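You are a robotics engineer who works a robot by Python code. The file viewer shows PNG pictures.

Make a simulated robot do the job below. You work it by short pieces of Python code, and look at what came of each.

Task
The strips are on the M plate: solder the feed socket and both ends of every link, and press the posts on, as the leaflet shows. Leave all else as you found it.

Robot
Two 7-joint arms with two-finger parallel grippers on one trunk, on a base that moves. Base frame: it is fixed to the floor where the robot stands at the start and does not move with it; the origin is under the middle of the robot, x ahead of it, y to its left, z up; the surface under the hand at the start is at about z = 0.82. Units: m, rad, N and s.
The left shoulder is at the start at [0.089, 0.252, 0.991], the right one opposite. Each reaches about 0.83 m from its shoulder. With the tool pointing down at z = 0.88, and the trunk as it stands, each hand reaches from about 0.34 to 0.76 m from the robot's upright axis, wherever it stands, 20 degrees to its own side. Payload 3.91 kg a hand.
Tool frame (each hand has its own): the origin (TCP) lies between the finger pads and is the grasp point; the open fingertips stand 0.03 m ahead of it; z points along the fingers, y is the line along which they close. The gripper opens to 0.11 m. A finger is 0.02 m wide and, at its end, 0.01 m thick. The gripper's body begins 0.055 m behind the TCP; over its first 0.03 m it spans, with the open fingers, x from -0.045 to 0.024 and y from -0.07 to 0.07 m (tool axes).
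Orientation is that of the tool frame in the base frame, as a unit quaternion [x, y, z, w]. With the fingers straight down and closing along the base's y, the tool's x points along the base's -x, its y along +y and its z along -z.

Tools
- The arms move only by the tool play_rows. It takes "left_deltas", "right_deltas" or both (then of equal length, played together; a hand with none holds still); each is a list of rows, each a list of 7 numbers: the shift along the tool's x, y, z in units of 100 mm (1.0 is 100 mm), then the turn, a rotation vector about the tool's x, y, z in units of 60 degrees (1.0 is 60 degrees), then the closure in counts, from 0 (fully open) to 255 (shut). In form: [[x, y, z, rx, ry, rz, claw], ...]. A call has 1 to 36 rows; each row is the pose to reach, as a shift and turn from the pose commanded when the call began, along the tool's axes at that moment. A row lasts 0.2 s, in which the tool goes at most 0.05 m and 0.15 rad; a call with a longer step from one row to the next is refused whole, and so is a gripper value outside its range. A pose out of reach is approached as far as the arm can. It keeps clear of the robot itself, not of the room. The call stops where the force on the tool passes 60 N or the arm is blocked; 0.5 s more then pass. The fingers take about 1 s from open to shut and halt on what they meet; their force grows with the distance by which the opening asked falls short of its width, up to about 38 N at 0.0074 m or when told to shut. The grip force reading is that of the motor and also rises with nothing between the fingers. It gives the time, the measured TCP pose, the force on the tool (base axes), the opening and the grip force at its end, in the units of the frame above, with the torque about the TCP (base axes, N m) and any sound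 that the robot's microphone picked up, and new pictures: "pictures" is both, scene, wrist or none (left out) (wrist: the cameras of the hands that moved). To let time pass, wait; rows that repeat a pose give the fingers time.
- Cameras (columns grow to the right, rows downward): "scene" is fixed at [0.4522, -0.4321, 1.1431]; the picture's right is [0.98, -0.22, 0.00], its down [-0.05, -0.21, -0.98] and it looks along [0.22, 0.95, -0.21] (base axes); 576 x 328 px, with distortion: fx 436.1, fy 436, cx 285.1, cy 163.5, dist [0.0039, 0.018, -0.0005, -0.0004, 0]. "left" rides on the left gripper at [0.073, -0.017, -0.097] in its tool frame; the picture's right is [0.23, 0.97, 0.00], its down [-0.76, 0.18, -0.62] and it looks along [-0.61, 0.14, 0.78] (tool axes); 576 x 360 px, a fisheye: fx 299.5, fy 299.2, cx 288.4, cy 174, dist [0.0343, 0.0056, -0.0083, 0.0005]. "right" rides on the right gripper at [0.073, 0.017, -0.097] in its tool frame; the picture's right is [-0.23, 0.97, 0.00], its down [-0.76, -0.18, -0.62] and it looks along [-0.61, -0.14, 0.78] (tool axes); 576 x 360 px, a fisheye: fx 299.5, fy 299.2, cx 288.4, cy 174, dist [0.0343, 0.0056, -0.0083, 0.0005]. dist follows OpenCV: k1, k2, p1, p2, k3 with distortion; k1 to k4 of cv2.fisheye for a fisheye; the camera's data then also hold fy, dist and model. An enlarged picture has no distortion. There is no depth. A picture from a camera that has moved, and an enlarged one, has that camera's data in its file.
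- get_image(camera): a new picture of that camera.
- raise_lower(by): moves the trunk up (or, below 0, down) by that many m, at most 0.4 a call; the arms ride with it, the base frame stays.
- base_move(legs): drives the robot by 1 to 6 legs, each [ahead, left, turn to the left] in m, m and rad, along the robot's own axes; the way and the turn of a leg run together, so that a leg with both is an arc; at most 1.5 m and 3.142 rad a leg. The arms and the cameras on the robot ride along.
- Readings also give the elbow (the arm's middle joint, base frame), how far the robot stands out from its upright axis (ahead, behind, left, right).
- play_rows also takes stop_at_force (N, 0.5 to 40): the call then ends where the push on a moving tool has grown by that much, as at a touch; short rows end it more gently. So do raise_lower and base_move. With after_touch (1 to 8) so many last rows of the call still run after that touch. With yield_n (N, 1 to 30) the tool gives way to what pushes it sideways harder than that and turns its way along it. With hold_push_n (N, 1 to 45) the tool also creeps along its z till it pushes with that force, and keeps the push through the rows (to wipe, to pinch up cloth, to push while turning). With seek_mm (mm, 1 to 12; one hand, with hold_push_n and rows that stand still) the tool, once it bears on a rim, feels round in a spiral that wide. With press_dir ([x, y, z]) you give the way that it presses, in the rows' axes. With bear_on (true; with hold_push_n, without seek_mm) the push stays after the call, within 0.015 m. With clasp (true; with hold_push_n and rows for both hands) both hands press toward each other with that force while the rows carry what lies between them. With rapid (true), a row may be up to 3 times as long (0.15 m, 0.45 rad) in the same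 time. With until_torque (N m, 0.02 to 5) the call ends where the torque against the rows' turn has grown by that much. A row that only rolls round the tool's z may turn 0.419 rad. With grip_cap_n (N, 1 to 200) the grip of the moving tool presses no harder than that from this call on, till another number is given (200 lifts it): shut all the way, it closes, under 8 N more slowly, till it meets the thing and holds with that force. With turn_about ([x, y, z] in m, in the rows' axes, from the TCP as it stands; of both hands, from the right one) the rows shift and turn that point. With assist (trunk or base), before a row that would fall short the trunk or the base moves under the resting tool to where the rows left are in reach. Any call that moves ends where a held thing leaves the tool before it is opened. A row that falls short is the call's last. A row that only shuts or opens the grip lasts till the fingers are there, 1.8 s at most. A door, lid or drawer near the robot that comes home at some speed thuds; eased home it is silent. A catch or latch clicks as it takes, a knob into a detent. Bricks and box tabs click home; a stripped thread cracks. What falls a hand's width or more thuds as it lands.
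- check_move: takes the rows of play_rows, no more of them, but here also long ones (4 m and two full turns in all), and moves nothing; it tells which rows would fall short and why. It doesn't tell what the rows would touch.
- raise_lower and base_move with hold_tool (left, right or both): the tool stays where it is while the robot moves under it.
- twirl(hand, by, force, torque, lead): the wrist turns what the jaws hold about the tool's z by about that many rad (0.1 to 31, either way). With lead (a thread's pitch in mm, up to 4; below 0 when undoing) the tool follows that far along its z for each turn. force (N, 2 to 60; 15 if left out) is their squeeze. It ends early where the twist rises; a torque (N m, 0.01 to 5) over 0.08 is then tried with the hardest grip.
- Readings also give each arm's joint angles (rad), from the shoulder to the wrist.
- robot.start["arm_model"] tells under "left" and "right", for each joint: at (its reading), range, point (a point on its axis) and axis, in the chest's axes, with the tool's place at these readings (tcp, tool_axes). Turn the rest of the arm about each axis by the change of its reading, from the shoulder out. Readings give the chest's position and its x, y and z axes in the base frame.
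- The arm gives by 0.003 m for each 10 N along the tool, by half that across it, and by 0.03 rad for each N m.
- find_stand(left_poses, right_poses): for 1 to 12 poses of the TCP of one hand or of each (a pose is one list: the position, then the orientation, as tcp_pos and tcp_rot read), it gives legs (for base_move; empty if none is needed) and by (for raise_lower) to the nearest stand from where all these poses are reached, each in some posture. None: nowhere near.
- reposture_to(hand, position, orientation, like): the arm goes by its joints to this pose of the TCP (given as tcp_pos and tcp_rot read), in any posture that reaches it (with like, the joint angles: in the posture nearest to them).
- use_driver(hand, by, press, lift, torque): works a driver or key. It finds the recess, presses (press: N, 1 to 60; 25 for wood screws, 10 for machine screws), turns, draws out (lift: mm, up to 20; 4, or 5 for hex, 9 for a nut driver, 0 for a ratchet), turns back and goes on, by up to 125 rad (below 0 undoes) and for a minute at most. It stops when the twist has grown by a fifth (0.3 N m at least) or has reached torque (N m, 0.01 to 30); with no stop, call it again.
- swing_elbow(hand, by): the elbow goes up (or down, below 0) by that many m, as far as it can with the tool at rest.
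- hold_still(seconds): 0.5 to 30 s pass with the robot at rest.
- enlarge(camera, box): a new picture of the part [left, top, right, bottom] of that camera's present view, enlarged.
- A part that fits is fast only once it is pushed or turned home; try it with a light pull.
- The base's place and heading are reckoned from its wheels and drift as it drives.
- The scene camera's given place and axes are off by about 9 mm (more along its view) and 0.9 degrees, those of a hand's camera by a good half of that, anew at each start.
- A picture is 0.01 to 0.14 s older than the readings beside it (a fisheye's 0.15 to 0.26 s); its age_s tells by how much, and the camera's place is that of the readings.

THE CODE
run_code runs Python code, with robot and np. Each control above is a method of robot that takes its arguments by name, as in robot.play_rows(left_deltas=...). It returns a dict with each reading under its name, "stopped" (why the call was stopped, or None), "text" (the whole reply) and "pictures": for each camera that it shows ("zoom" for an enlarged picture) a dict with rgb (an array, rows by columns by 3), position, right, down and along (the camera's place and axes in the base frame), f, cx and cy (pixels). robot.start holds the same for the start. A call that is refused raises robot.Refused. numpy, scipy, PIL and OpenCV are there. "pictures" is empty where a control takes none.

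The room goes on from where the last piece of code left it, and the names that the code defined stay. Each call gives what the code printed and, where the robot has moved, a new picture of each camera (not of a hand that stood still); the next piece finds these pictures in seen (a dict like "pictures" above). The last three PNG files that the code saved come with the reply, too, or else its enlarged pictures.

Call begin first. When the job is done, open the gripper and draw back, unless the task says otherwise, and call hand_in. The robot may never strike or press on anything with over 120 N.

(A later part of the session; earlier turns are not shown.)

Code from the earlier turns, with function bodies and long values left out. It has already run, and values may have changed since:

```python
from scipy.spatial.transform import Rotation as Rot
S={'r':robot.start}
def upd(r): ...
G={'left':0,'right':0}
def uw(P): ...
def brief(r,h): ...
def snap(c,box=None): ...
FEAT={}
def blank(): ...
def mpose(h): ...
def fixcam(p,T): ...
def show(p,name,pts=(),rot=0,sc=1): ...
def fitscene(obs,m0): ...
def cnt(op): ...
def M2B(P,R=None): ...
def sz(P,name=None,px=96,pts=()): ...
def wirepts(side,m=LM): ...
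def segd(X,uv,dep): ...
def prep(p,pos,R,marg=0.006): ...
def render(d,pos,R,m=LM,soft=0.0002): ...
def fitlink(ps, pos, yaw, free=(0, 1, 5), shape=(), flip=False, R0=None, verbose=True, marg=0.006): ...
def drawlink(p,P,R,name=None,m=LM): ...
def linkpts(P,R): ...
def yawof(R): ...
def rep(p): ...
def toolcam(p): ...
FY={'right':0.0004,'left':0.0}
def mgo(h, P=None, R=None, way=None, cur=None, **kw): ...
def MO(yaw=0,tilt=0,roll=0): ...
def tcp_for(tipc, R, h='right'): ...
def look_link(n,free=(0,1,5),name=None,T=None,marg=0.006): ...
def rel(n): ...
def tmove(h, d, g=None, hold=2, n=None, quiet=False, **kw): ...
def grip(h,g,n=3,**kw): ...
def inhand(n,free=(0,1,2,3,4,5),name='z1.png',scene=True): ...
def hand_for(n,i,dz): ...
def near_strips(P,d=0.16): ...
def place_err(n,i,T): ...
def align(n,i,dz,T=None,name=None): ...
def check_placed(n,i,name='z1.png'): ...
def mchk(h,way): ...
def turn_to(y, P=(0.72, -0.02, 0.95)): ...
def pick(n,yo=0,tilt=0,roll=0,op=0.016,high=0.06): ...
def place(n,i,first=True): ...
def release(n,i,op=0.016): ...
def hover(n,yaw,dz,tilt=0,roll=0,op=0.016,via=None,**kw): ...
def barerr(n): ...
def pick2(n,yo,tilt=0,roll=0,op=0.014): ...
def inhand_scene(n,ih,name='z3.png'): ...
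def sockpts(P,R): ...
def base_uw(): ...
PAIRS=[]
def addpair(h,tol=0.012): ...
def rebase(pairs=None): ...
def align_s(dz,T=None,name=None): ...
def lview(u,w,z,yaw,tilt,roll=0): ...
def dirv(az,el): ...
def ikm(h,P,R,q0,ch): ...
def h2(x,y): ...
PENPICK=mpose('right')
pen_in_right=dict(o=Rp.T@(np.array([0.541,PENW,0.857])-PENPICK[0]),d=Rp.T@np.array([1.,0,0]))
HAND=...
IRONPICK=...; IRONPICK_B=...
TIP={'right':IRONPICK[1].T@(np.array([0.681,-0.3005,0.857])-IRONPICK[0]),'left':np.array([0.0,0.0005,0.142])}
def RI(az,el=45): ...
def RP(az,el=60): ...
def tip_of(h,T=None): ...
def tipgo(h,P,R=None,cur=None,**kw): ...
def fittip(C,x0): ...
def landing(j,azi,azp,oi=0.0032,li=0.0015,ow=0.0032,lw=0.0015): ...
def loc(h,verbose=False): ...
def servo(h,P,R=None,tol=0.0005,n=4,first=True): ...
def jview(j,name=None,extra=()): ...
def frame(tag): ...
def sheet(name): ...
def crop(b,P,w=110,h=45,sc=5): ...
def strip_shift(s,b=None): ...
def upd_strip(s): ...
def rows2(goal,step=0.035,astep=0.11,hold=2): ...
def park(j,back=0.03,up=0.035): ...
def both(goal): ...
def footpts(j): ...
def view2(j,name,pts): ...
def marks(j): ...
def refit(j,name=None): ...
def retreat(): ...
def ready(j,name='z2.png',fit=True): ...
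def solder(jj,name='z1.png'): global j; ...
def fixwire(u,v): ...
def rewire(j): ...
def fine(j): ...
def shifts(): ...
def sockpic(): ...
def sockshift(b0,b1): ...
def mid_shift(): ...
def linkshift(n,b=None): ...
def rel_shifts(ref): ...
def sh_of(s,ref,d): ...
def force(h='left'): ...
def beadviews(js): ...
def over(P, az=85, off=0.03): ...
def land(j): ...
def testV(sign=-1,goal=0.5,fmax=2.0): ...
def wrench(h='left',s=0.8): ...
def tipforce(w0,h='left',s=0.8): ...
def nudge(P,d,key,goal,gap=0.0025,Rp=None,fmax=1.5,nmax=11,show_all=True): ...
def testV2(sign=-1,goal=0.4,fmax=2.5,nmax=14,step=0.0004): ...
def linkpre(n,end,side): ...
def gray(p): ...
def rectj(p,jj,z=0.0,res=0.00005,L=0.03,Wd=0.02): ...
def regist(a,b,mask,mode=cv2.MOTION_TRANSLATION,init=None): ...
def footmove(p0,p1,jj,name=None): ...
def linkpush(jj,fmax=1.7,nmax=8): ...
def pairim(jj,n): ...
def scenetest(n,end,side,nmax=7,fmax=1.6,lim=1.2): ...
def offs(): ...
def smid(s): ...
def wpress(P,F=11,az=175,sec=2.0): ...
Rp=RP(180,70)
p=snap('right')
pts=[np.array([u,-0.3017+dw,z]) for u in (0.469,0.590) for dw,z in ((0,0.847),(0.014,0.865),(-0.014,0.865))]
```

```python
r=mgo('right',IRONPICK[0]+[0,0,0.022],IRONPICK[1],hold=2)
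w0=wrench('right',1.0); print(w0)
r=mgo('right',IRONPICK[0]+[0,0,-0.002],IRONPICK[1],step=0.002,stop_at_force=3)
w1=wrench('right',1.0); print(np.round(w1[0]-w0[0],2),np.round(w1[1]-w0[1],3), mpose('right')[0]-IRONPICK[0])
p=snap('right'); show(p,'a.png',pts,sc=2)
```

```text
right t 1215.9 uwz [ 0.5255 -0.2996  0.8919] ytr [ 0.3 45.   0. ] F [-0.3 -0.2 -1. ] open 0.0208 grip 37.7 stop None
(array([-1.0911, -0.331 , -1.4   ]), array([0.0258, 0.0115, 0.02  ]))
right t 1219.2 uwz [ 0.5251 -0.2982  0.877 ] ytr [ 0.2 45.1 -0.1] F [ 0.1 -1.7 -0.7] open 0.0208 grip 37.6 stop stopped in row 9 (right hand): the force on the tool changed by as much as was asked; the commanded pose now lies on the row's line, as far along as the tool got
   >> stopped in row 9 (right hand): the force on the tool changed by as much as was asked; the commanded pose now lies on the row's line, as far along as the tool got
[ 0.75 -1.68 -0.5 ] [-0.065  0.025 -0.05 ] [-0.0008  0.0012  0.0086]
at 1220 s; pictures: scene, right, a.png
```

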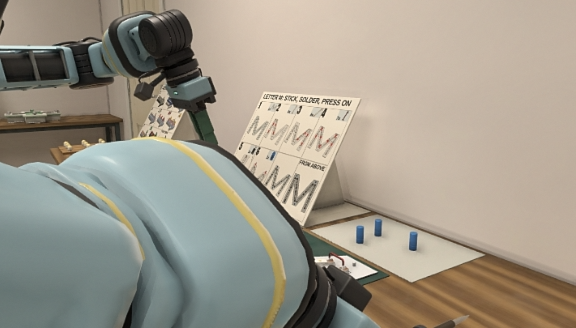

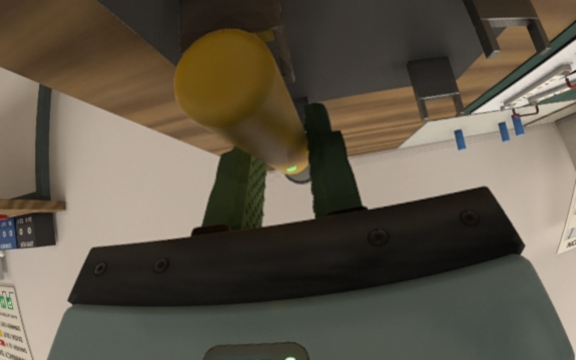

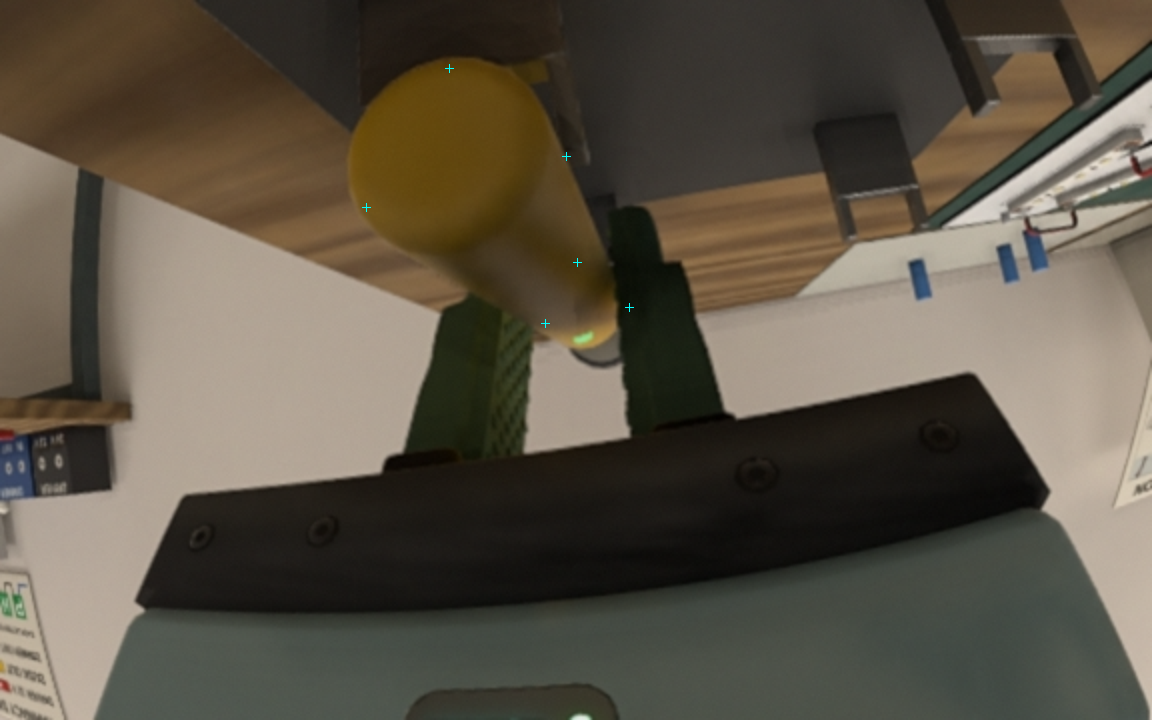

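```python
tmove('right',[0,-0.0022,0.001])
w1=wrench('right',0.8); print(np.round(w1[0]-w0[0],2),np.round(w1[1]-w0[1],3))
dz=mpose('right')[0][2]-IRONPICK[0][2]+0.002
r=tmove('right',[0,0,-dz],n=10,hold=0,stop_at_force=3)
w1=wrench('right',1.0); print(np.round(w1[0]-w0[0],2),np.round(w1[1]-w0[1],3), mpose('right')[0]-IRONPICK[0])
```

```text
right t 1220.9 uwz [ 0.5256 -0.2985  0.8771] ytr [ 0.4 45.   0.1] F [ 0.1  1.2 -1.8] open 0.0208 grip 37.6 stop None
[ 0.63 -0.03 -1.  ] [-0.029 -0.021 -0.05 ]
right t 1224.4 uwz [ 0.5258 -0.2998  0.8693] ytr [ 0.5 44.9 -0. ] F [ 0.3 -0.   1.2] open 0.0208 grip 38.1 stop stopped in row 10 (right hand): the force on the tool changed by as much as was asked; the commanded pose now lies on the row's line, as far along as the tool got
   >> stopped in row 10 (right hand): the force on the tool changed by as much as was asked; the commanded pose now lies on the row's line, as far along as the tool got
[1.24 0.17 3.2 ] [-0.029  0.065 -0.03 ] [-0.0003 -0.0005  0.0006]
at 1225 s; pictures: scene, right
```

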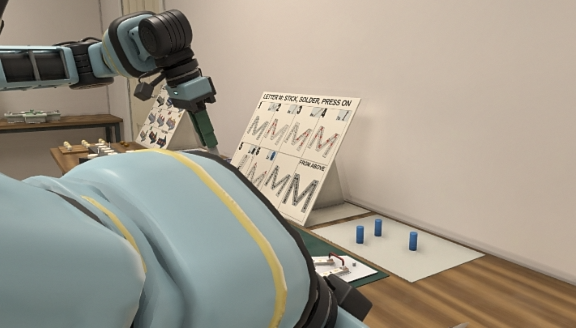

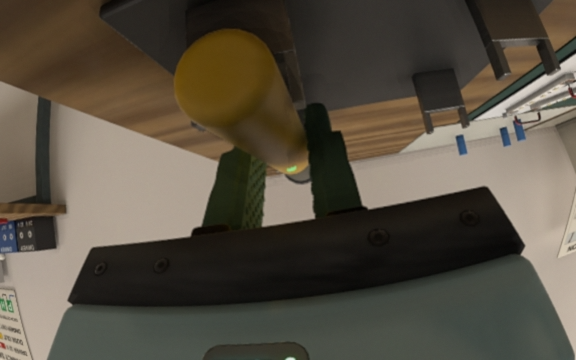

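```python
print(G)
grip('right',cnt(0.030),5); grip('right',cnt(0.052),3)
r=tmove('right',[0,0,0.07],n=7,stop_at_force=6)
r=mgo('right',np.array([0.56,-0.27,1.02]),MO(0,0))
p=snap('right'); show(p,'a.png',[np.array([0.448,-0.3017,0.859]),np.array([0.681,-0.3017,0.859])],sc=2)
```

```text
{'left': 255, 'right': 255}
right t 1226.8 uwz [ 0.5258 -0.2997  0.8693] ytr [ 0.4 44.9  0.1] F [ 0.2 -0.2  0.2] open 0.0301 grip 0.0 stop None
right t 1227.8 uwz [ 0.5258 -0.2997  0.8693] ytr [ 0.4 44.9  0.1] F [ 0.7  0.4 -0.4] open 0.0521 grip 0.2 stop None
right t 1231.2 uwz [ 0.5255 -0.3005  0.9383] ytr [ 0.5 44.9 -0. ] F [ 0.3 -0.2  0.6] open 0.0521 grip 0.0 stop None
right t 1233.1 uwz [ 0.5611 -0.2696  1.02  ] ytr [0.2 0.2 0.2] F [ 0.4 -0.4  0.2] open 0.0521 grip 0.0 stop None
at 1233 s; pictures: scene, right, a.png
```

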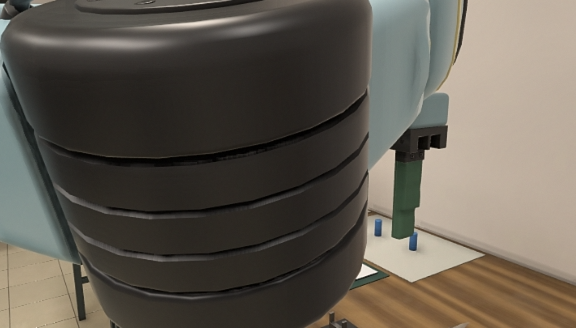

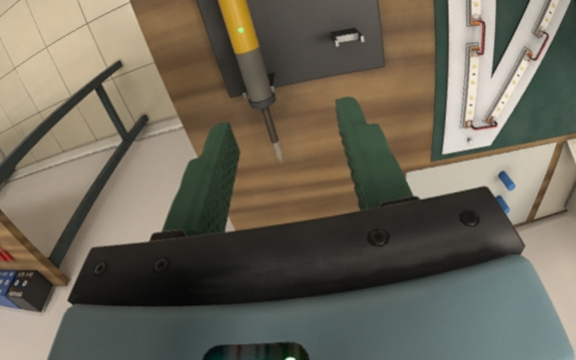

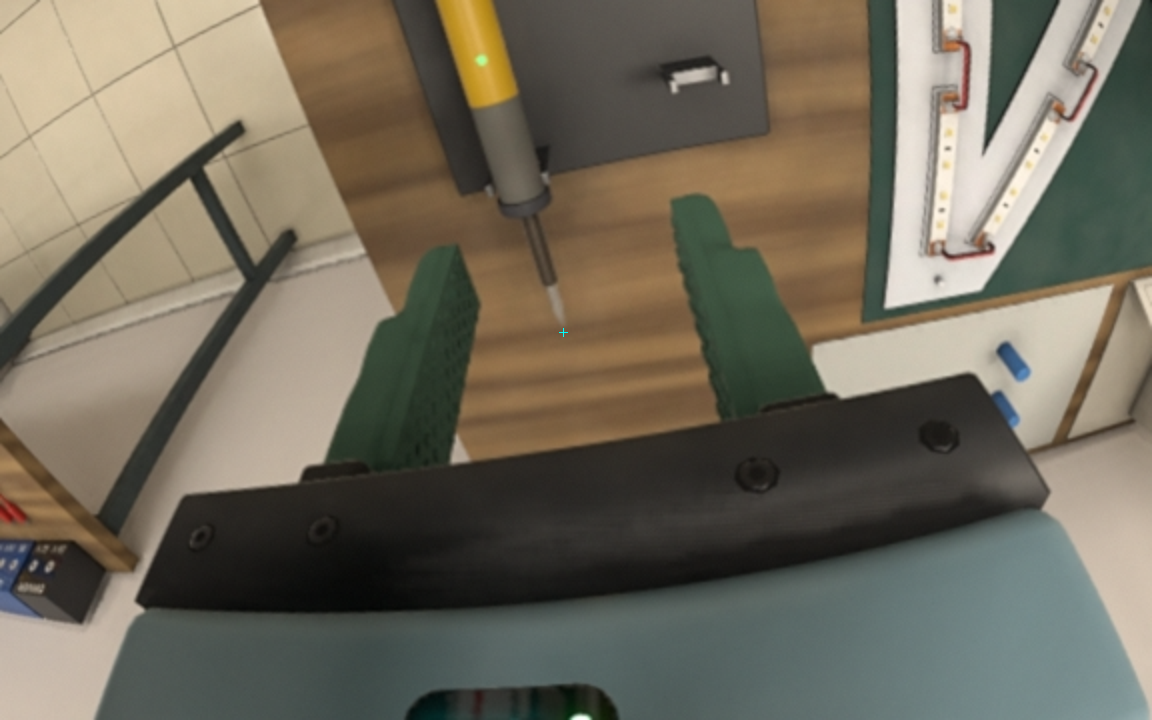

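```python
print(TIP['left'], pen_in_right)
tl=TIP['left']; pitch=np.arctan2(tl[0],tl[2]); print('pen pitch in left',np.degrees(pitch))
RL=HAND['left'][1]@Rot.from_rotvec([0,-pitch,0]).as_matrix(); print('pen dir',RL@tl/np.linalg.norm(tl))
wl=[(np.array([0.54,0.22,1.03]),MO(-45,35)),(np.array([0.53,0.20,1.03]),MO(-80,60)),(np.array([0.55,0.12,1.02]),RL),(HAND['left'][0],RL)]
mchk('left',wl)
```

```text
[-0.0012  0.0001  0.1408] {'o': array([-0.0001,  0.0006,  0.0175]), 'd': array([-1.    ,  0.0042,  0.0031])}
pen pitch in left -0.4740805121059507
pen dir [ 0.1888 -0.982  -0.0088]
every row is in reach
at 1233 s; pictures: scene
```

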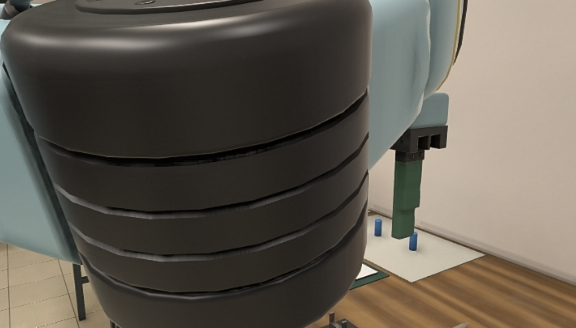

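```python
for az in (175,150,130):
    Rp=RP(az,89); P=smid(6); print(az); mchk('left',[(np.array([0.58,0.05,1.02]),Rp),(P+[0,0,0.035]-Rp@TIP['left'],Rp),(P-[0,0,0.003]-Rp@TIP['left'],Rp)])
```

```text
175
left hand would fall short: row 3, 4 (row 3: the arm would meet the robot's body; short by 0.049 m and 0.0 rad; no clear posture reaches the last pose from here; it does with the base 0.0 m ahead and -0.1 to the left; it does with the tool turned by [0.14, -0.506, 0.0] rad about the base axes; with assist the robot looks for a place from which the rows are in reach)
150
left hand would fall short: row 3, 4 (row 3: the arm would meet the robot's body; short by 0.044 m and 0.0 rad; no clear posture reaches the last pose from here; it does with the base 0.1 m ahead and 0.0 to the left; it does with the tool turned by [-0.087, -0.524, 0.0] rad about the base axes; with assist the robot looks for a place from which the rows are in reach)
130
left hand would fall short: row 3, 4 (row 3: the arm would meet the robot's body; short by 0.046 m and 0.0 rad; no clear posture reaches the last pose from here; it does with the base 0.1 m ahead and 0.0 to the left; it does with the tool turned by [0.14, -0.506, 0.0] rad about the base axes; with assist the robot looks for a place from which the rows are in reach)
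at 1233 s; pictures: scene
```

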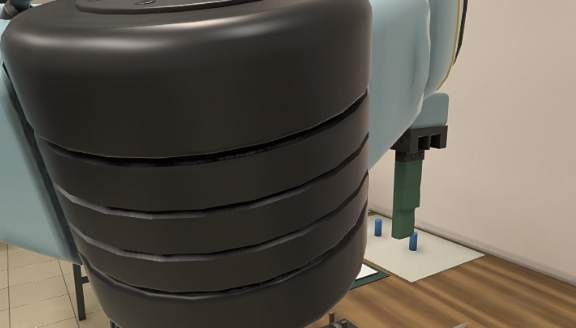

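```python
r=mgo('left',way=wl,hold=2)
PR,RR=HAND['right']
wr=[(np.array([0.58,-0.22,1.10]),MO(-30)),(PR+[0,-0.08,0.075],MO(-70)),(PR+[0,0,0.06],RR)]
mchk('right',wr)
```

```text
left t 1238.4 uwz [0.5714 0.0355 1.0133] ytr [-74.5  89.   -4.6] F [-0.4  0.  -0.1] open 0.0171 grip 27.0 stop None
every row is in reach
at 1238 s; pictures: scene, left
```

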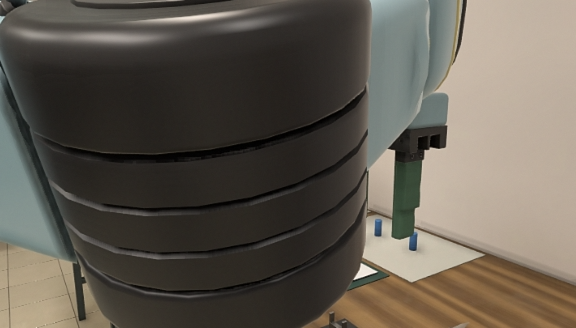

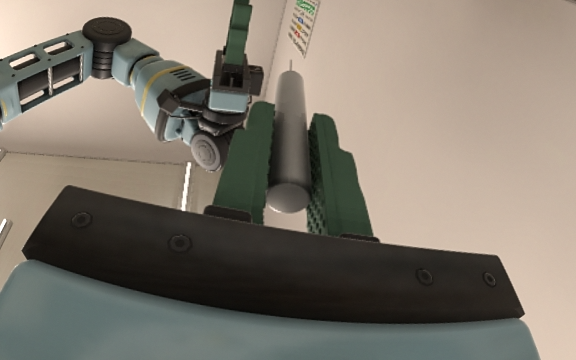

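```python
G['right']=cnt(0.045)
r=mgo('right',way=wr,hold=2,stop_at_force=None) if False else mgo('right',way=wr,hold=2)
tL,RLm=mpose('left'); pts=[tL+RLm@TIP['left']*s for s in (0,0.25,0.5,0.75,1.0)]
p=snap('right'); show(p,'a.png',pts,sc=2)
tR,RRm=mpose('right'); print([np.round(RRm.T@(q-tR),4).tolist() for q in (pts[0],pts[-1])])
```

```text
right t 1241.7 uwz [ 0.5823 -0.019   1.0924] ytr [-79.6  -0.1  -0.3] F [-0.4 -0.3  0. ] open 0.0451 grip 0.1 stop None
[[0.0553, -0.0007, 0.0791], [-0.0854, 0.0005, 0.0801]]
at 1242 s; pictures: scene, right, a.png
```

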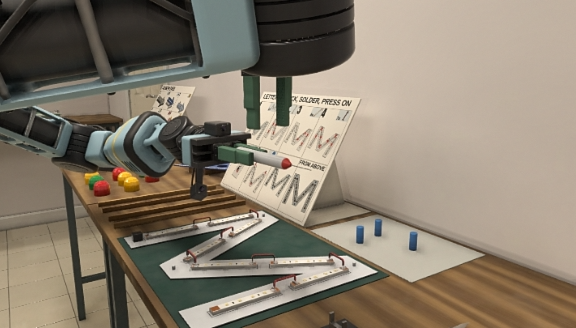

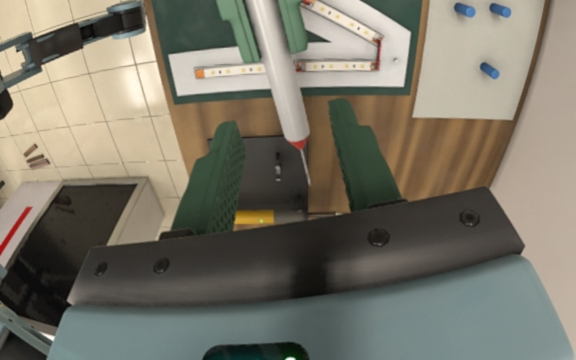

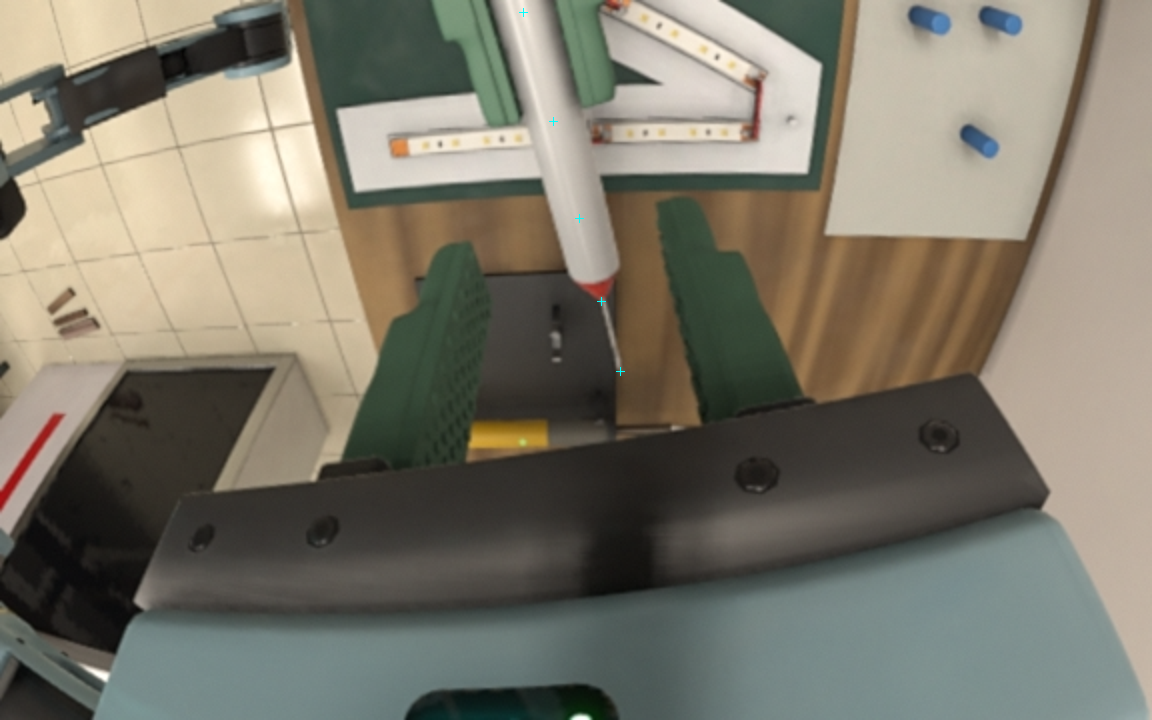

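```python
r=tmove('right',[0,0,-0.062],n=8,stop_at_force=4)
tL,RLm=mpose('left'); tR,RRm=mpose('right'); pts=[tL+RLm@TIP['left']*s for s in (0,0.25,0.5,0.75,1.0)]
print([np.round(RRm.T@(q-tR),4).tolist() for q in (pts[0],pts[-1])])
if not r['stopped']:
    grip('right',cnt(0.026),3); r=grip('right',255,7,grip_cap_n=26); brief(r,'left')
p=snap('right'); show(p,'a.png',pts,sc=2); sz(tR,'c.png',px=160)
```

```text
right t 1244.7 uwz [ 0.5829 -0.0195  1.0295] ytr [-79.4  -0.2  -0.3] F [-1.  -0.1  0.5] open 0.0451 grip 0.1 stop None
[[0.0564, -0.0012, 0.0164], [-0.0844, -0.0005, 0.0169]]
right t 1245.7 uwz [ 0.583  -0.0195  1.0295] ytr [-79.4  -0.2  -0.3] F [ 0.2 -1.1 -0.3] open 0.0261 grip 0.0 stop None
right t 1247.7 uwz [ 0.5851 -0.0174  1.0297] ytr [-79.6  -0.1  -0.5] F [-2.4 -1.6  0.9] open 0.0171 grip 24.1 stop None
left t 1247.7 uwz [0.5716 0.0359 1.0132] ytr [-74.6  89.   -4.7] F [ 2.9  1.2 -0.7] open 0.0171 grip 26.7 stop None
at 1248 s; pictures: scene, right, a.png, c.png
```

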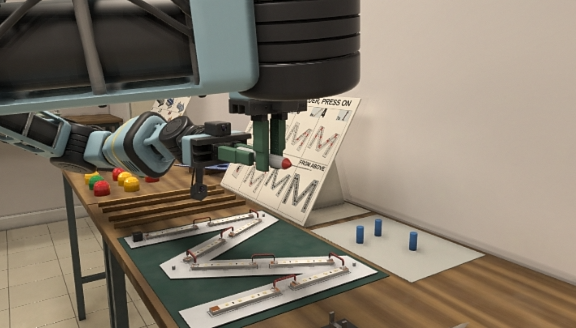

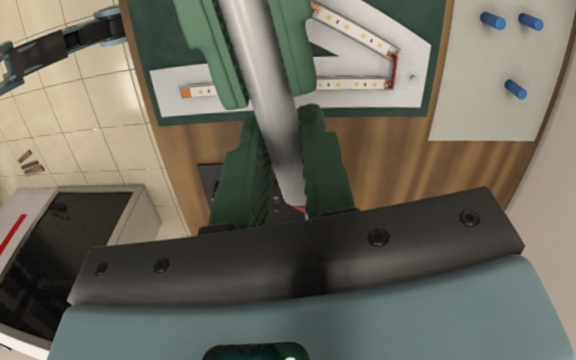

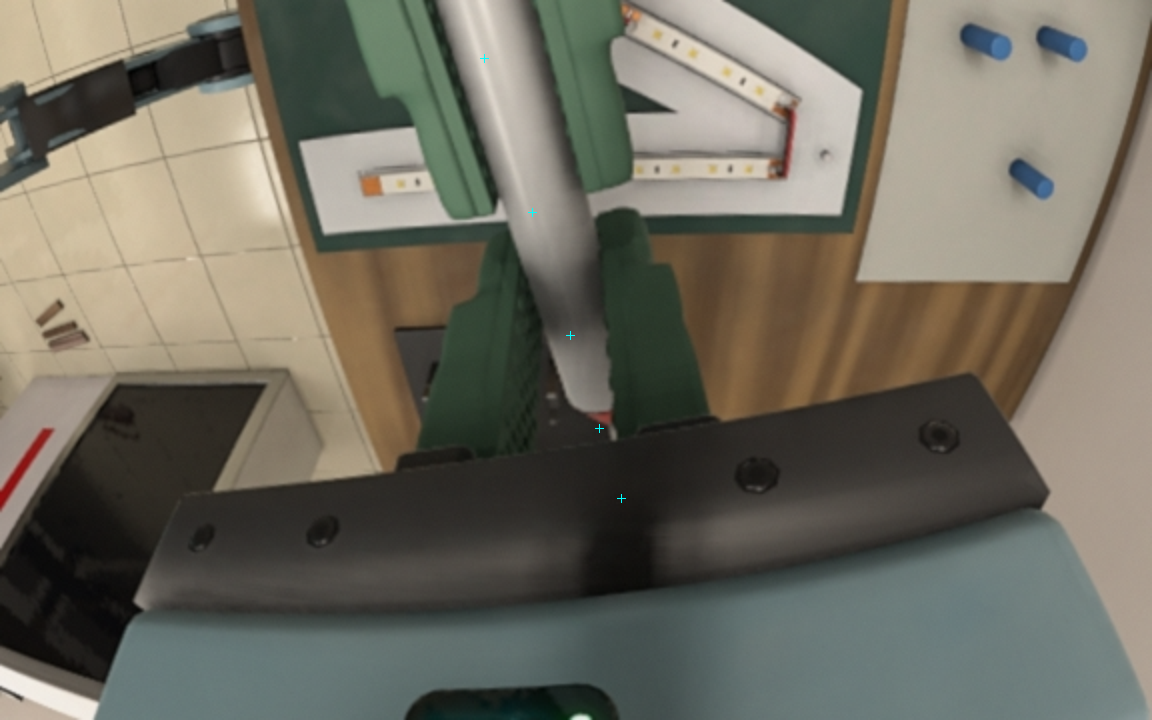

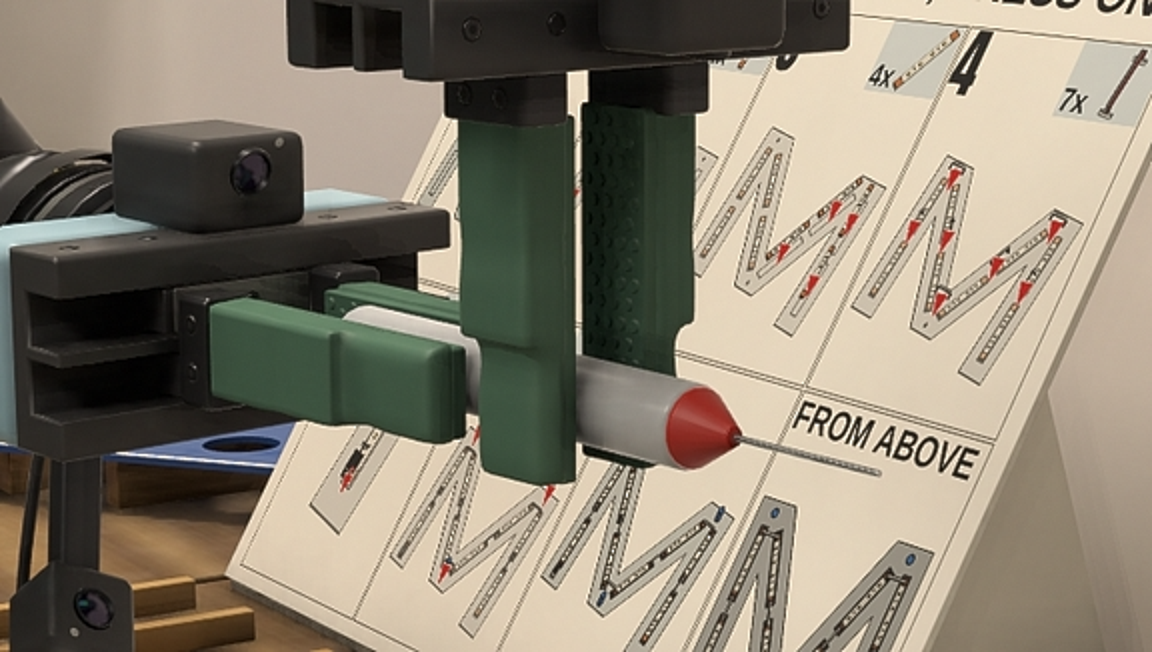

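```python
tL,RLm=mpose('left'); tR,RRm=mpose('right'); tipR=RRm.T@(tL+RLm@TIP['left']-tR); axR=RRm.T@(RLm@TIP['left']); axR/=np.linalg.norm(axR); print(tipR,axR)
grip('left',cnt(0.045),6)
tmove('left',-RLm[:,2]*0.10,n=6)
mgo('left',way=[(np.array([0.53,0.22,1.04]),MO(-80,45)),(np.array([0.52,0.30,1.05]),MO(-30,10))],quiet=True)
wr=[(np.array([0.57,-0.10,1.02]),MO(-55)),(PENPICK[0]+[0,0,0.10],MO(0)),(PENPICK[0]+[0,0,0.035],PENPICK[1])]
mchk('right',wr); r=mgo('right',way=wr,hold=2)
pts=[np.array([u,-0.2107+dw,z]) for u in (0.4795,0.560) for dw,z in ((0,0.848),(0.0115,0.863),(-0.0115,0.863))]
p=snap('right'); show(p,'a.png',pts,sc=2)
```

```text
[-0.086  -0.0028  0.0176] [-1.      0.005   0.0064]
left t 1249.3 uwz [0.5709 0.0356 1.0132] ytr [-76.6  89.1  -2.5] F [ 1.  -0.1 -0.5] open 0.0447 grip 0.0 stop None
left t 1251.1 uwz [0.5537 0.1351 1.0164] ytr [-74.6  89.   -4.7] F [-0.4 -0.   0.6] open 0.0447 grip 0.0 stop None
every row is in reach
right t 1258.1 uwz [ 0.5426 -0.213   0.9103] ytr [0.3 0.3 0.4] F [-0.2 -0.3  0.7] open 0.0168 grip 23.9 stop None
at 1258 s; pictures: scene, right, left, a.png
```

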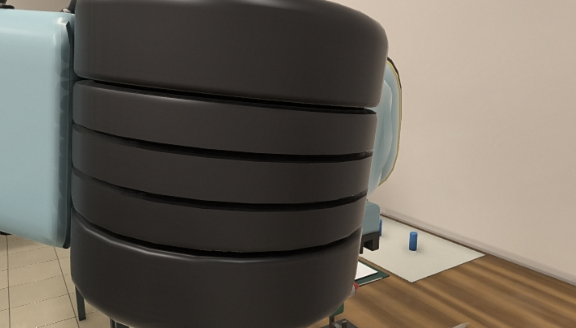

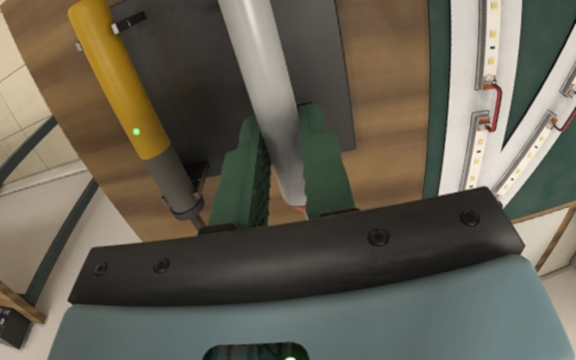

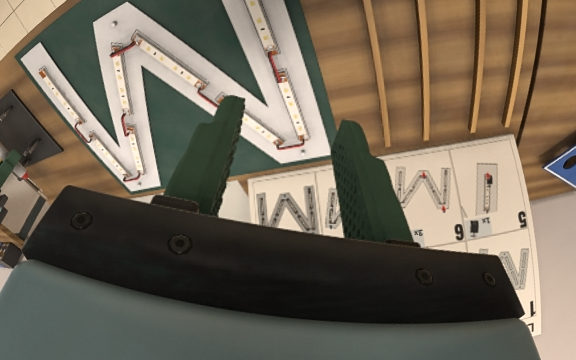

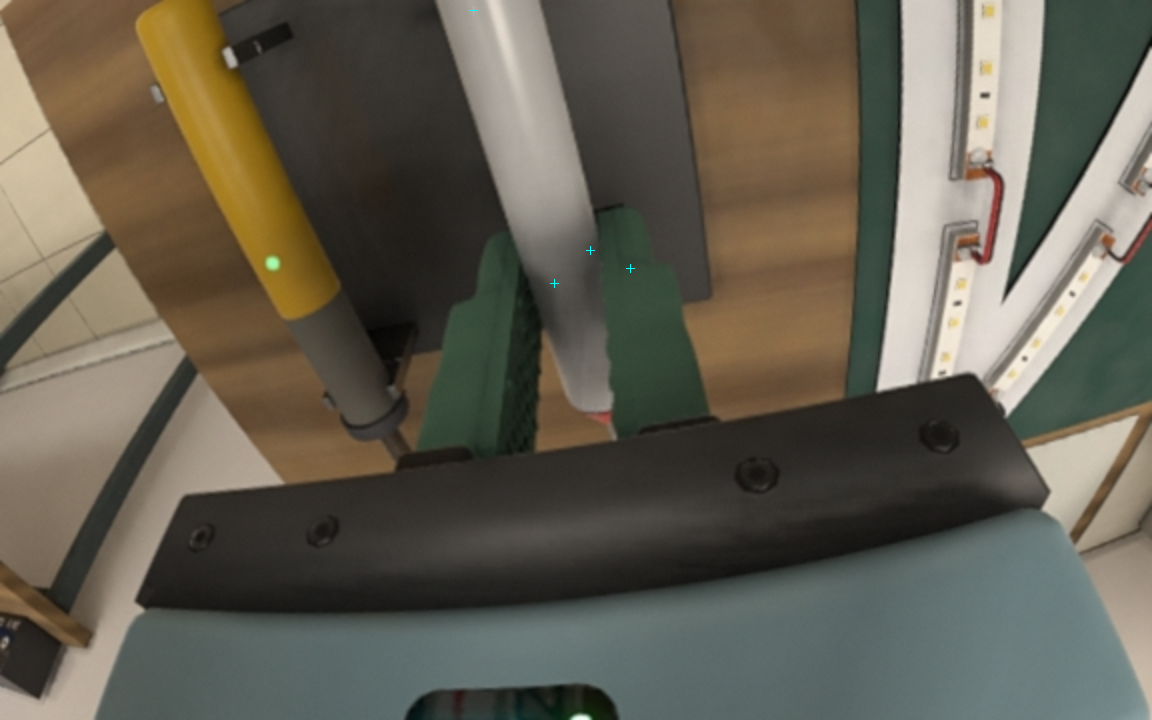

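```python
T=loc('right',True); print(np.round((T[0]-PENPICK[0])*1000,1), np.round((mpose('right')[0]-PENPICK[0])*1000,1))
r=mgo('right',PENPICK[0]+[-0.0008,0,0.018],PENPICK[1],cur=T,hold=2)
T=loc('right',True); print(np.round((T[0]-PENPICK[0])*1000,1), np.round((mpose('right')[0]-PENPICK[0])*1000,1))
w0=wrench('right',1.0); e=PENPICK[0]-T[0]
r=tmove('right',[0,e[1]*0.7,e[2]-0.002],n=14,hold=0,stop_at_force=2.5)
w1=wrench('right',1.0); print(np.round(w1[0]-w0[0],2),np.round(w1[1]-w0[1],3)); T=loc('right',True); print(np.round((T[0]-PENPICK[0])*1000,1), np.round((mpose('right')[0]-PENPICK[0])*1000,1))
p=snap('right'); show(fixcam(p,T),'a.png',pts,sc=2)
```

```text
locate right 5 d mm/mrad [-0.6 -0.2 -0.4 -1.4  1.5 -0.1] rms 0.1 sd [0.24 0.28 0.45]
[-0.1 -2.4 35.4] [ 0.5 -2.1 35.8]
right t 1258.8 uwz [ 0.5421 -0.211   0.8936] ytr [-0.3  0.3  0.4] F [ 0.3 -0.1  0.8] open 0.0168 grip 23.8 stop None
  locate right 4 d mm/mrad [-1.  -0.4 -1.2 -2.2  1.9  1.7] rms 0.08 sd [0.22 0.3  0.5 ]
[-1.  -0.5 17.9] [-0.  -0.1 19.1]
right t 1263.2 uwz [ 0.5424 -0.2093  0.8745] ytr [-0.3  0.3  0.4] F [-0.1 -0.1 -0.4] open 0.0168 grip 24.2 stop stopped in row 14 (right hand): the force on the tool changed by as much as was asked; the commanded pose now lies on the row's line, as far along as the tool got
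   >> stopped in row 14 (right hand): the force on the tool changed by as much as was asked; the commanded pose now lies on the row's line, as far along as the tool got
[-0.39 -1.03  0.3 ] [ 0.041 -0.005  0.02 ]
  locate right 2 d mm/mrad [-1.5 -0.6 -0.5 -0.6  0.6  0.6] rms 0.06 sd [0.35 0.36 0.49]
[-1.3  0.9 -0.5] [0.3 1.5 0. ]
at 1264 s; pictures: scene, right, a.png
```

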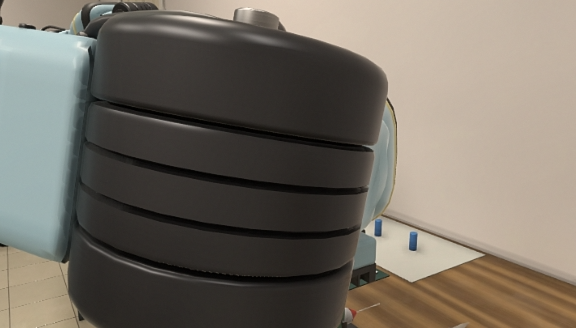

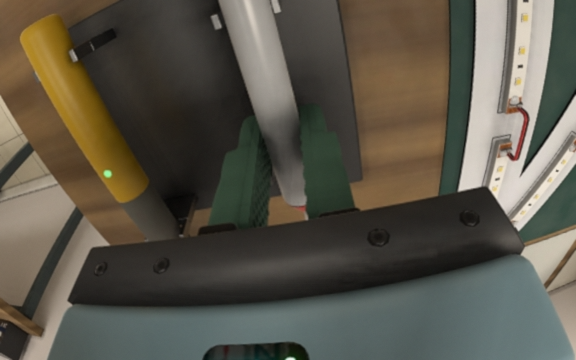

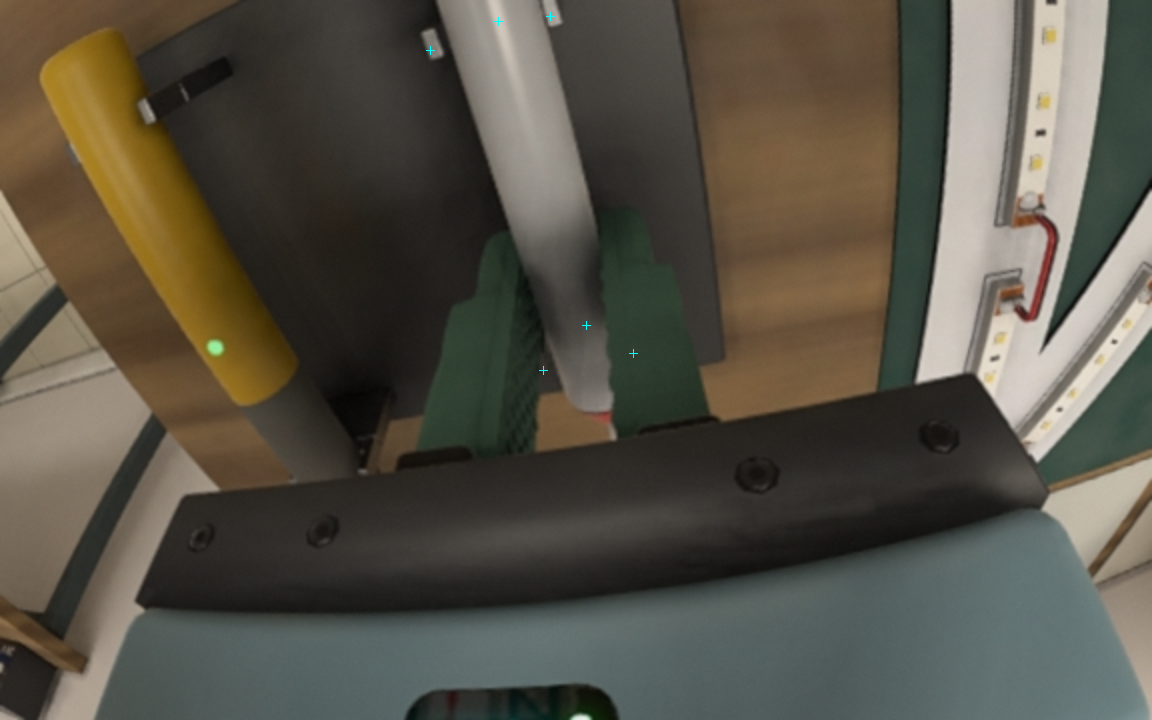

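```python
grip('right',cnt(0.026),5); grip('right',cnt(0.042),3)
r=tmove('right',[0,0,0.06],n=6,stop_at_force=6)
r=mgo('right',np.array([0.58,-0.24,1.0]),MO(0,0),hold=1)
p=snap('right'); show(p,'a.png',[np.array([0.448,-0.3017,0.859]),np.array([0.681,-0.3017,0.859]),np.array([0.464,-0.2107,0.857]),np.array([0.626,-0.2107,0.857])],sc=2)
```

```text
right t 1265.6 uwz [ 0.5424 -0.2094  0.8745] ytr [-0.3  0.3  0.4] F [ 0.5  0.4 -0.4] open 0.0258 grip 0.0 stop None
right t 1266.6 uwz [ 0.5424 -0.2094  0.8745] ytr [-0.3  0.3  0.4] F [-0.   0.4  0.3] open 0.0416 grip 0.0 stop None
right t 1269.6 uwz [ 0.5417 -0.2105  0.9348] ytr [-0.3  0.3  0.4] F [ 0.   0.1 -0.2] open 0.0416 grip 0.0 stop None
right t 1270.8 uwz [ 0.5827 -0.2384  0.9992] ytr [-0.3 -0.  -0.2] F [ 0.   0.4 -0.3] open 0.0416 grip 0.2 stop None
at 1271 s; pictures: scene, right, a.png
```

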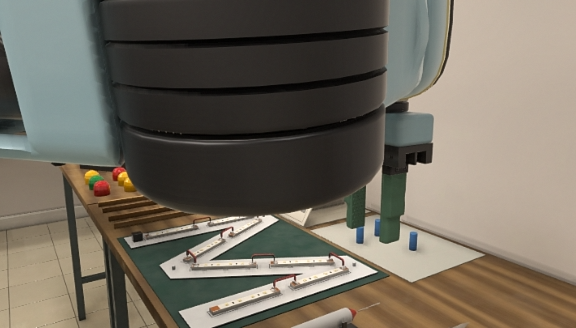

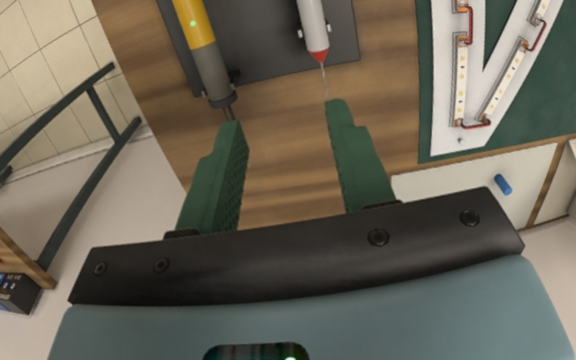

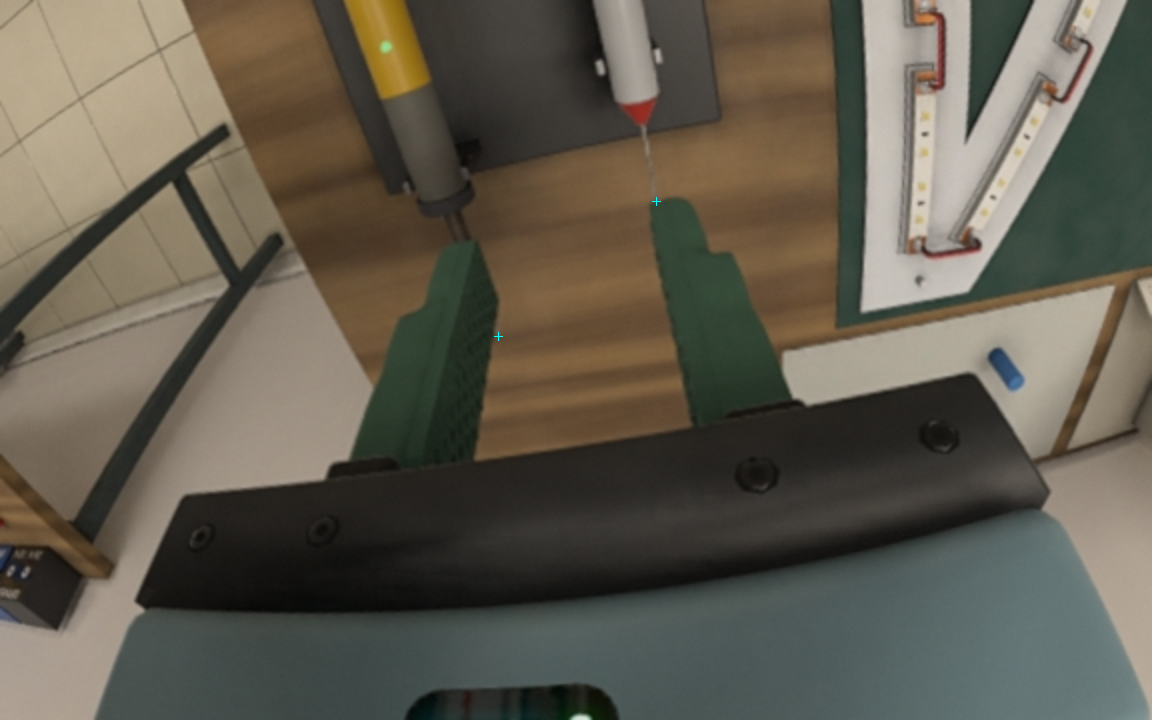

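```python
print(offs())
grip('right',255,6,grip_cap_n=10)
P=smid(6); r=mgo('right',way=[(np.array([0.63,-0.10,0.96]),MO(0)),(P+[0,0,0.03+0.025],MO(0))],hold=2)
T=loc('right',True); print(np.round((T[0]-P)*1000,1))
print(FY)
blank()
```

```text
{'r0': [0.35, 0.07], 'r2': [0.29, 0.11], 'r3': [0.23, -0.05], 'r4': [0.42, 0.18], 'r5': [0.48, 0.2], 'r6': [0.58, 0.06], 'r7': [0.67, 0.02], 'r8': [0.77, -0.03], 'r9': [0.88, -0.01], 'r10': [0.24, 0.45], 'r11': [0.25, 0.46], 'r12': [0.28, 0.46], 'r13': [0.25, 0.34], 'r14': [0.26, 0.13], 'r15': [0.11, -0.06]}
right t 1274.6 uwz [ 0.5826 -0.2384  0.9994] ytr [-0.3 -0.  -0.2] F [ 0.2 -0.2 -0.3] open 0.0 grip 0.0 stop None
right t 1276.6 uwz [ 0.642  -0.065   0.8854] ytr [ 0.2 -0.   0. ] F [ 0.8  0.  -0.6] open 0.0 grip 0.1 stop None
  locate right 3 d mm/mrad [-0.1  0.1  0.3 -0.2  0.9  1.2] rms 0.09 sd [0.15 0.14 0.23]
[-2.9 -0.  54.7]
{'right': 0.0004, 'left': 0.0005}
at 1277 s; pictures: scene, right, b.png
```

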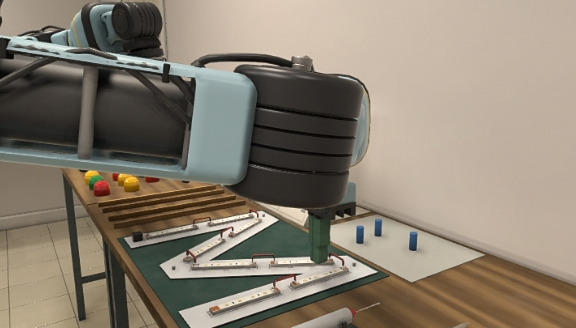

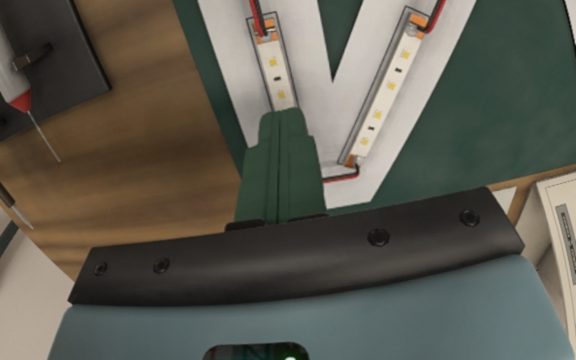

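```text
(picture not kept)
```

```python
def fdown(h,F=15,sec=2.0,depth=0.012):
    w0=wrench(h,0.8); t,R=mpose(h); v=R.T@np.array([0,0,-depth]); n=int(depth/0.001)
    upd(robot.play_rows(**{h+'_deltas':[[float(x) for x in v*(i+1)/n/0.1]+[0,0,0,G[h]] for i in range(n)]},stop_at_force=2.5,pictures='none'))
    for k in range(8):
        f=wrench(h,0.5)[0]-w0[0]
        if f[2]>F-1.5: break
        tmove(h,[0,0,-min(0.0015,max(0.0005,(F-f[2])*0.0003))],n=2,hold=1,quiet=True)
    f=wrench(h,sec)[0]-w0[0]; print('pressed',np.round(f,1),'tcp',np.round(mpose(h)[0],4)); return f
tmove('right',P+[0,-0.0004,0.037]-T[0],quiet=True)
fdown('right'); tmove('right',[0,0,0.008],n=4,quiet=True); tmove('right',[0,0,0.04],quiet=True)
print(offs()); blank()
```

```text
pressed [-3.8  0.2 13.6] tcp [ 0.6446 -0.0655  0.8611]
{'r0': [0.36, 0.03], 'r2': [0.32, 0.14], 'r3': [0.33, 0.18], 'r4': [0.45, 0.2], 'r5': [0.5, 0.2], 'r6': [0.65, 0.08], 'r7': [0.68, 0.0], 'r8': [0.85, -0.07], 'r9': [0.89, 0.0], 'r10': [0.25, 0.46], 'r11': [0.26, 0.45], 'r12': [0.2, 0.32], 'r13': [0.24, 0.25], 'r14': [0.29, 0.06], 'r15': [0.21, -0.07]}
at 1291 s; pictures: scene, right, b.png
```

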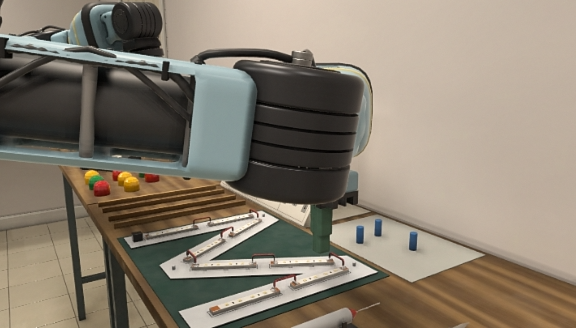

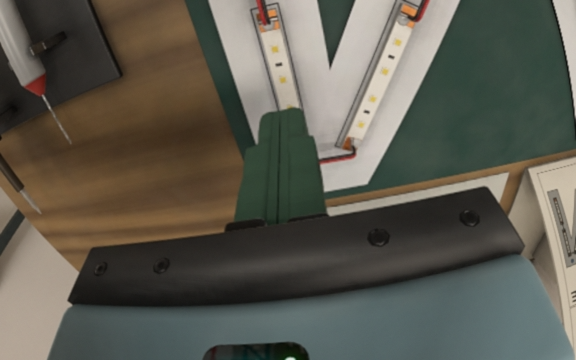

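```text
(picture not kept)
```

```python
POSTS=[np.array([0.800,0.018,0.8223]),np.array([0.854,0.025,0.8223]),np.array([0.8585,-0.0594,0.8223])]
for P in POSTS:
    print(P); mchk('right',[(P+[0,0,0.10],MO(0)),(P+[0,0,0.04],MO(0))])
```

```text
[0.8    0.018  0.8223]
right hand would fall short: row 2, 3 (row 2: the arm is stretched; short by 0.043 m and 0.0 rad; no clear posture reaches the last pose from here; it does with the base 0.1 m ahead and 0.0 to the left; with assist the robot looks for a place from which the rows are in reach)
[0.854  0.025  0.8223]
right hand would fall short: row 2, 3 (row 2: the arm is stretched; short by 0.098 m and 0.0 rad; no clear posture reaches the last pose from here; it does with the base 0.2 m ahead and 0.0 to the left; with assist the robot looks for a place from which the rows are in reach)
[ 0.8585 -0.0594  0.8223]
right hand would fall short: row 2, 3 (row 2: the arm is stretched; short by 0.086 m and 0.0 rad; no clear posture reaches the last pose from here; it does with the base 0.2 m ahead and 0.0 to the left; with assist the robot looks for a place from which the rows are in reach)
at 1291 s; pictures: scene
```

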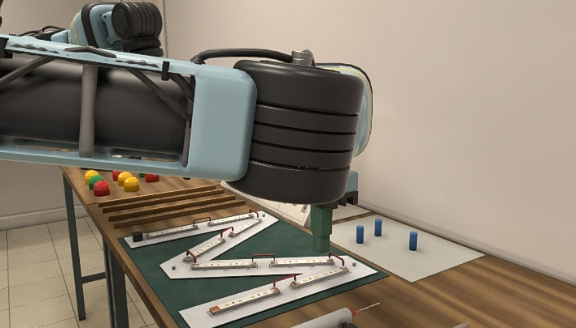

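```python
PEG={'R':np.array([0.7195,-0.0573,0.826]),'L':np.array([0.7202,0.245,0.826]),'V':np.array([0.4642,0.094,0.826])}
def pl(P,R): p,Rb=M2B(P,R); return [float(x) for x in np.r_[p,Rot.from_matrix(Rb).as_quat()]]
poses=[pl(P+[0,0,dz],MO(0)) for P in POSTS for dz in (0.04,0.12)]+[pl(PEG[k]+[0,0,0.04],MO(0)) for k in 'RL']
r=robot.find_stand(right_poses=poses); print(r['text'])
r=S['r']; print(r['stands out'],r['trunk travel left (down, up)'],base_uw(),r['chest position'],uw(r['left_elbow']),uw(r['right_elbow']),mpose('left')[0])
```

```text
legs: [[0.225, 0.075, 0.0]]
by: 0.0
[0.618, 0.286, 0.561, 0.466] [-0.411, 0.103] (np.float64(0.07846337551134465), np.float64(0.0929802301411858), np.float64(0.5738248103724501)) [0.0777, 0.1313, 1.1569] [0.3629 0.5929 1.1838] [ 0.4389 -0.2971  1.1011] [0.5197 0.301  1.0507]
at 1291 s; pictures: scene
```

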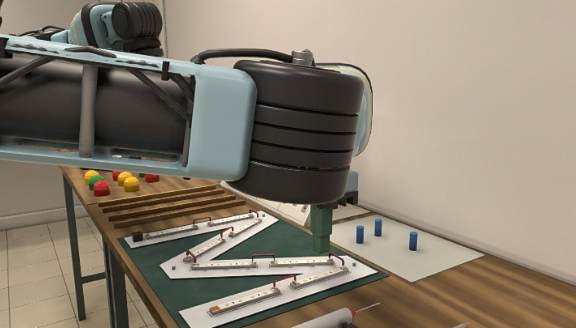

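```python
mgo('right',np.array([0.52,-0.10,1.0]),MO(0),g=cnt(0.035),quiet=True)
mgo('left',np.array([0.46,0.33,1.10]),MO(-30,10),quiet=True)
r=upd(robot.base_move(legs=[[0.132,0.083,0.0]])); print(r['stopped'],base_uw())
PAIRS.clear(); addpair('right')
for P,R in ((np.array([0.66,0.10,0.98]),MO(0)),(np.array([0.70,0.0,0.96]),MO(0))):
    mgo('right',P,R,hold=2,quiet=True); addpair('right')
rebase()
for P in POSTS+[PEG['R'],PEG['L']]:
    print(P); mchk('right',[(P+[0,0,0.10],MO(0)),(P+[0,0,0.04],MO(0))])
blank()
```

```text
None (np.float64(0.2085192932418732), np.float64(0.17873539478606293), np.float64(0.8030079284247797))
  locate right 8 d mm/mrad [ 0.4 -1.4 -1.3 -3.1 -1.9 -0.8] rms 0.17 sd [0.83 0.32 0.33]
  locate right 7 d mm/mrad [ 3.  -1.   0.3 -4.1  2.3 -1.8] rms 0.21 sd [0.79 0.34 0.12]
  locate right 2 d mm/mrad [ 0.4 -3.2 -1.2 -1.1 -0.4  0.8] rms 0.0 sd [2.49 2.08 2.04]
rebase [ 0.0002 -0.0005 -0.1802] rms 1.11 base [0.21  0.178 0.707]
[0.8    0.018  0.8223]
every row is in reach
[0.854  0.025  0.8223]
every row is in reach
[ 0.8585 -0.0594  0.8223]
every row is in reach
[ 0.7195 -0.0573  0.826 ]
every row is in reach
[0.7202 0.245  0.826 ]
every row is in reach
at 1298 s; pictures: scene, right, left, b.png
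```

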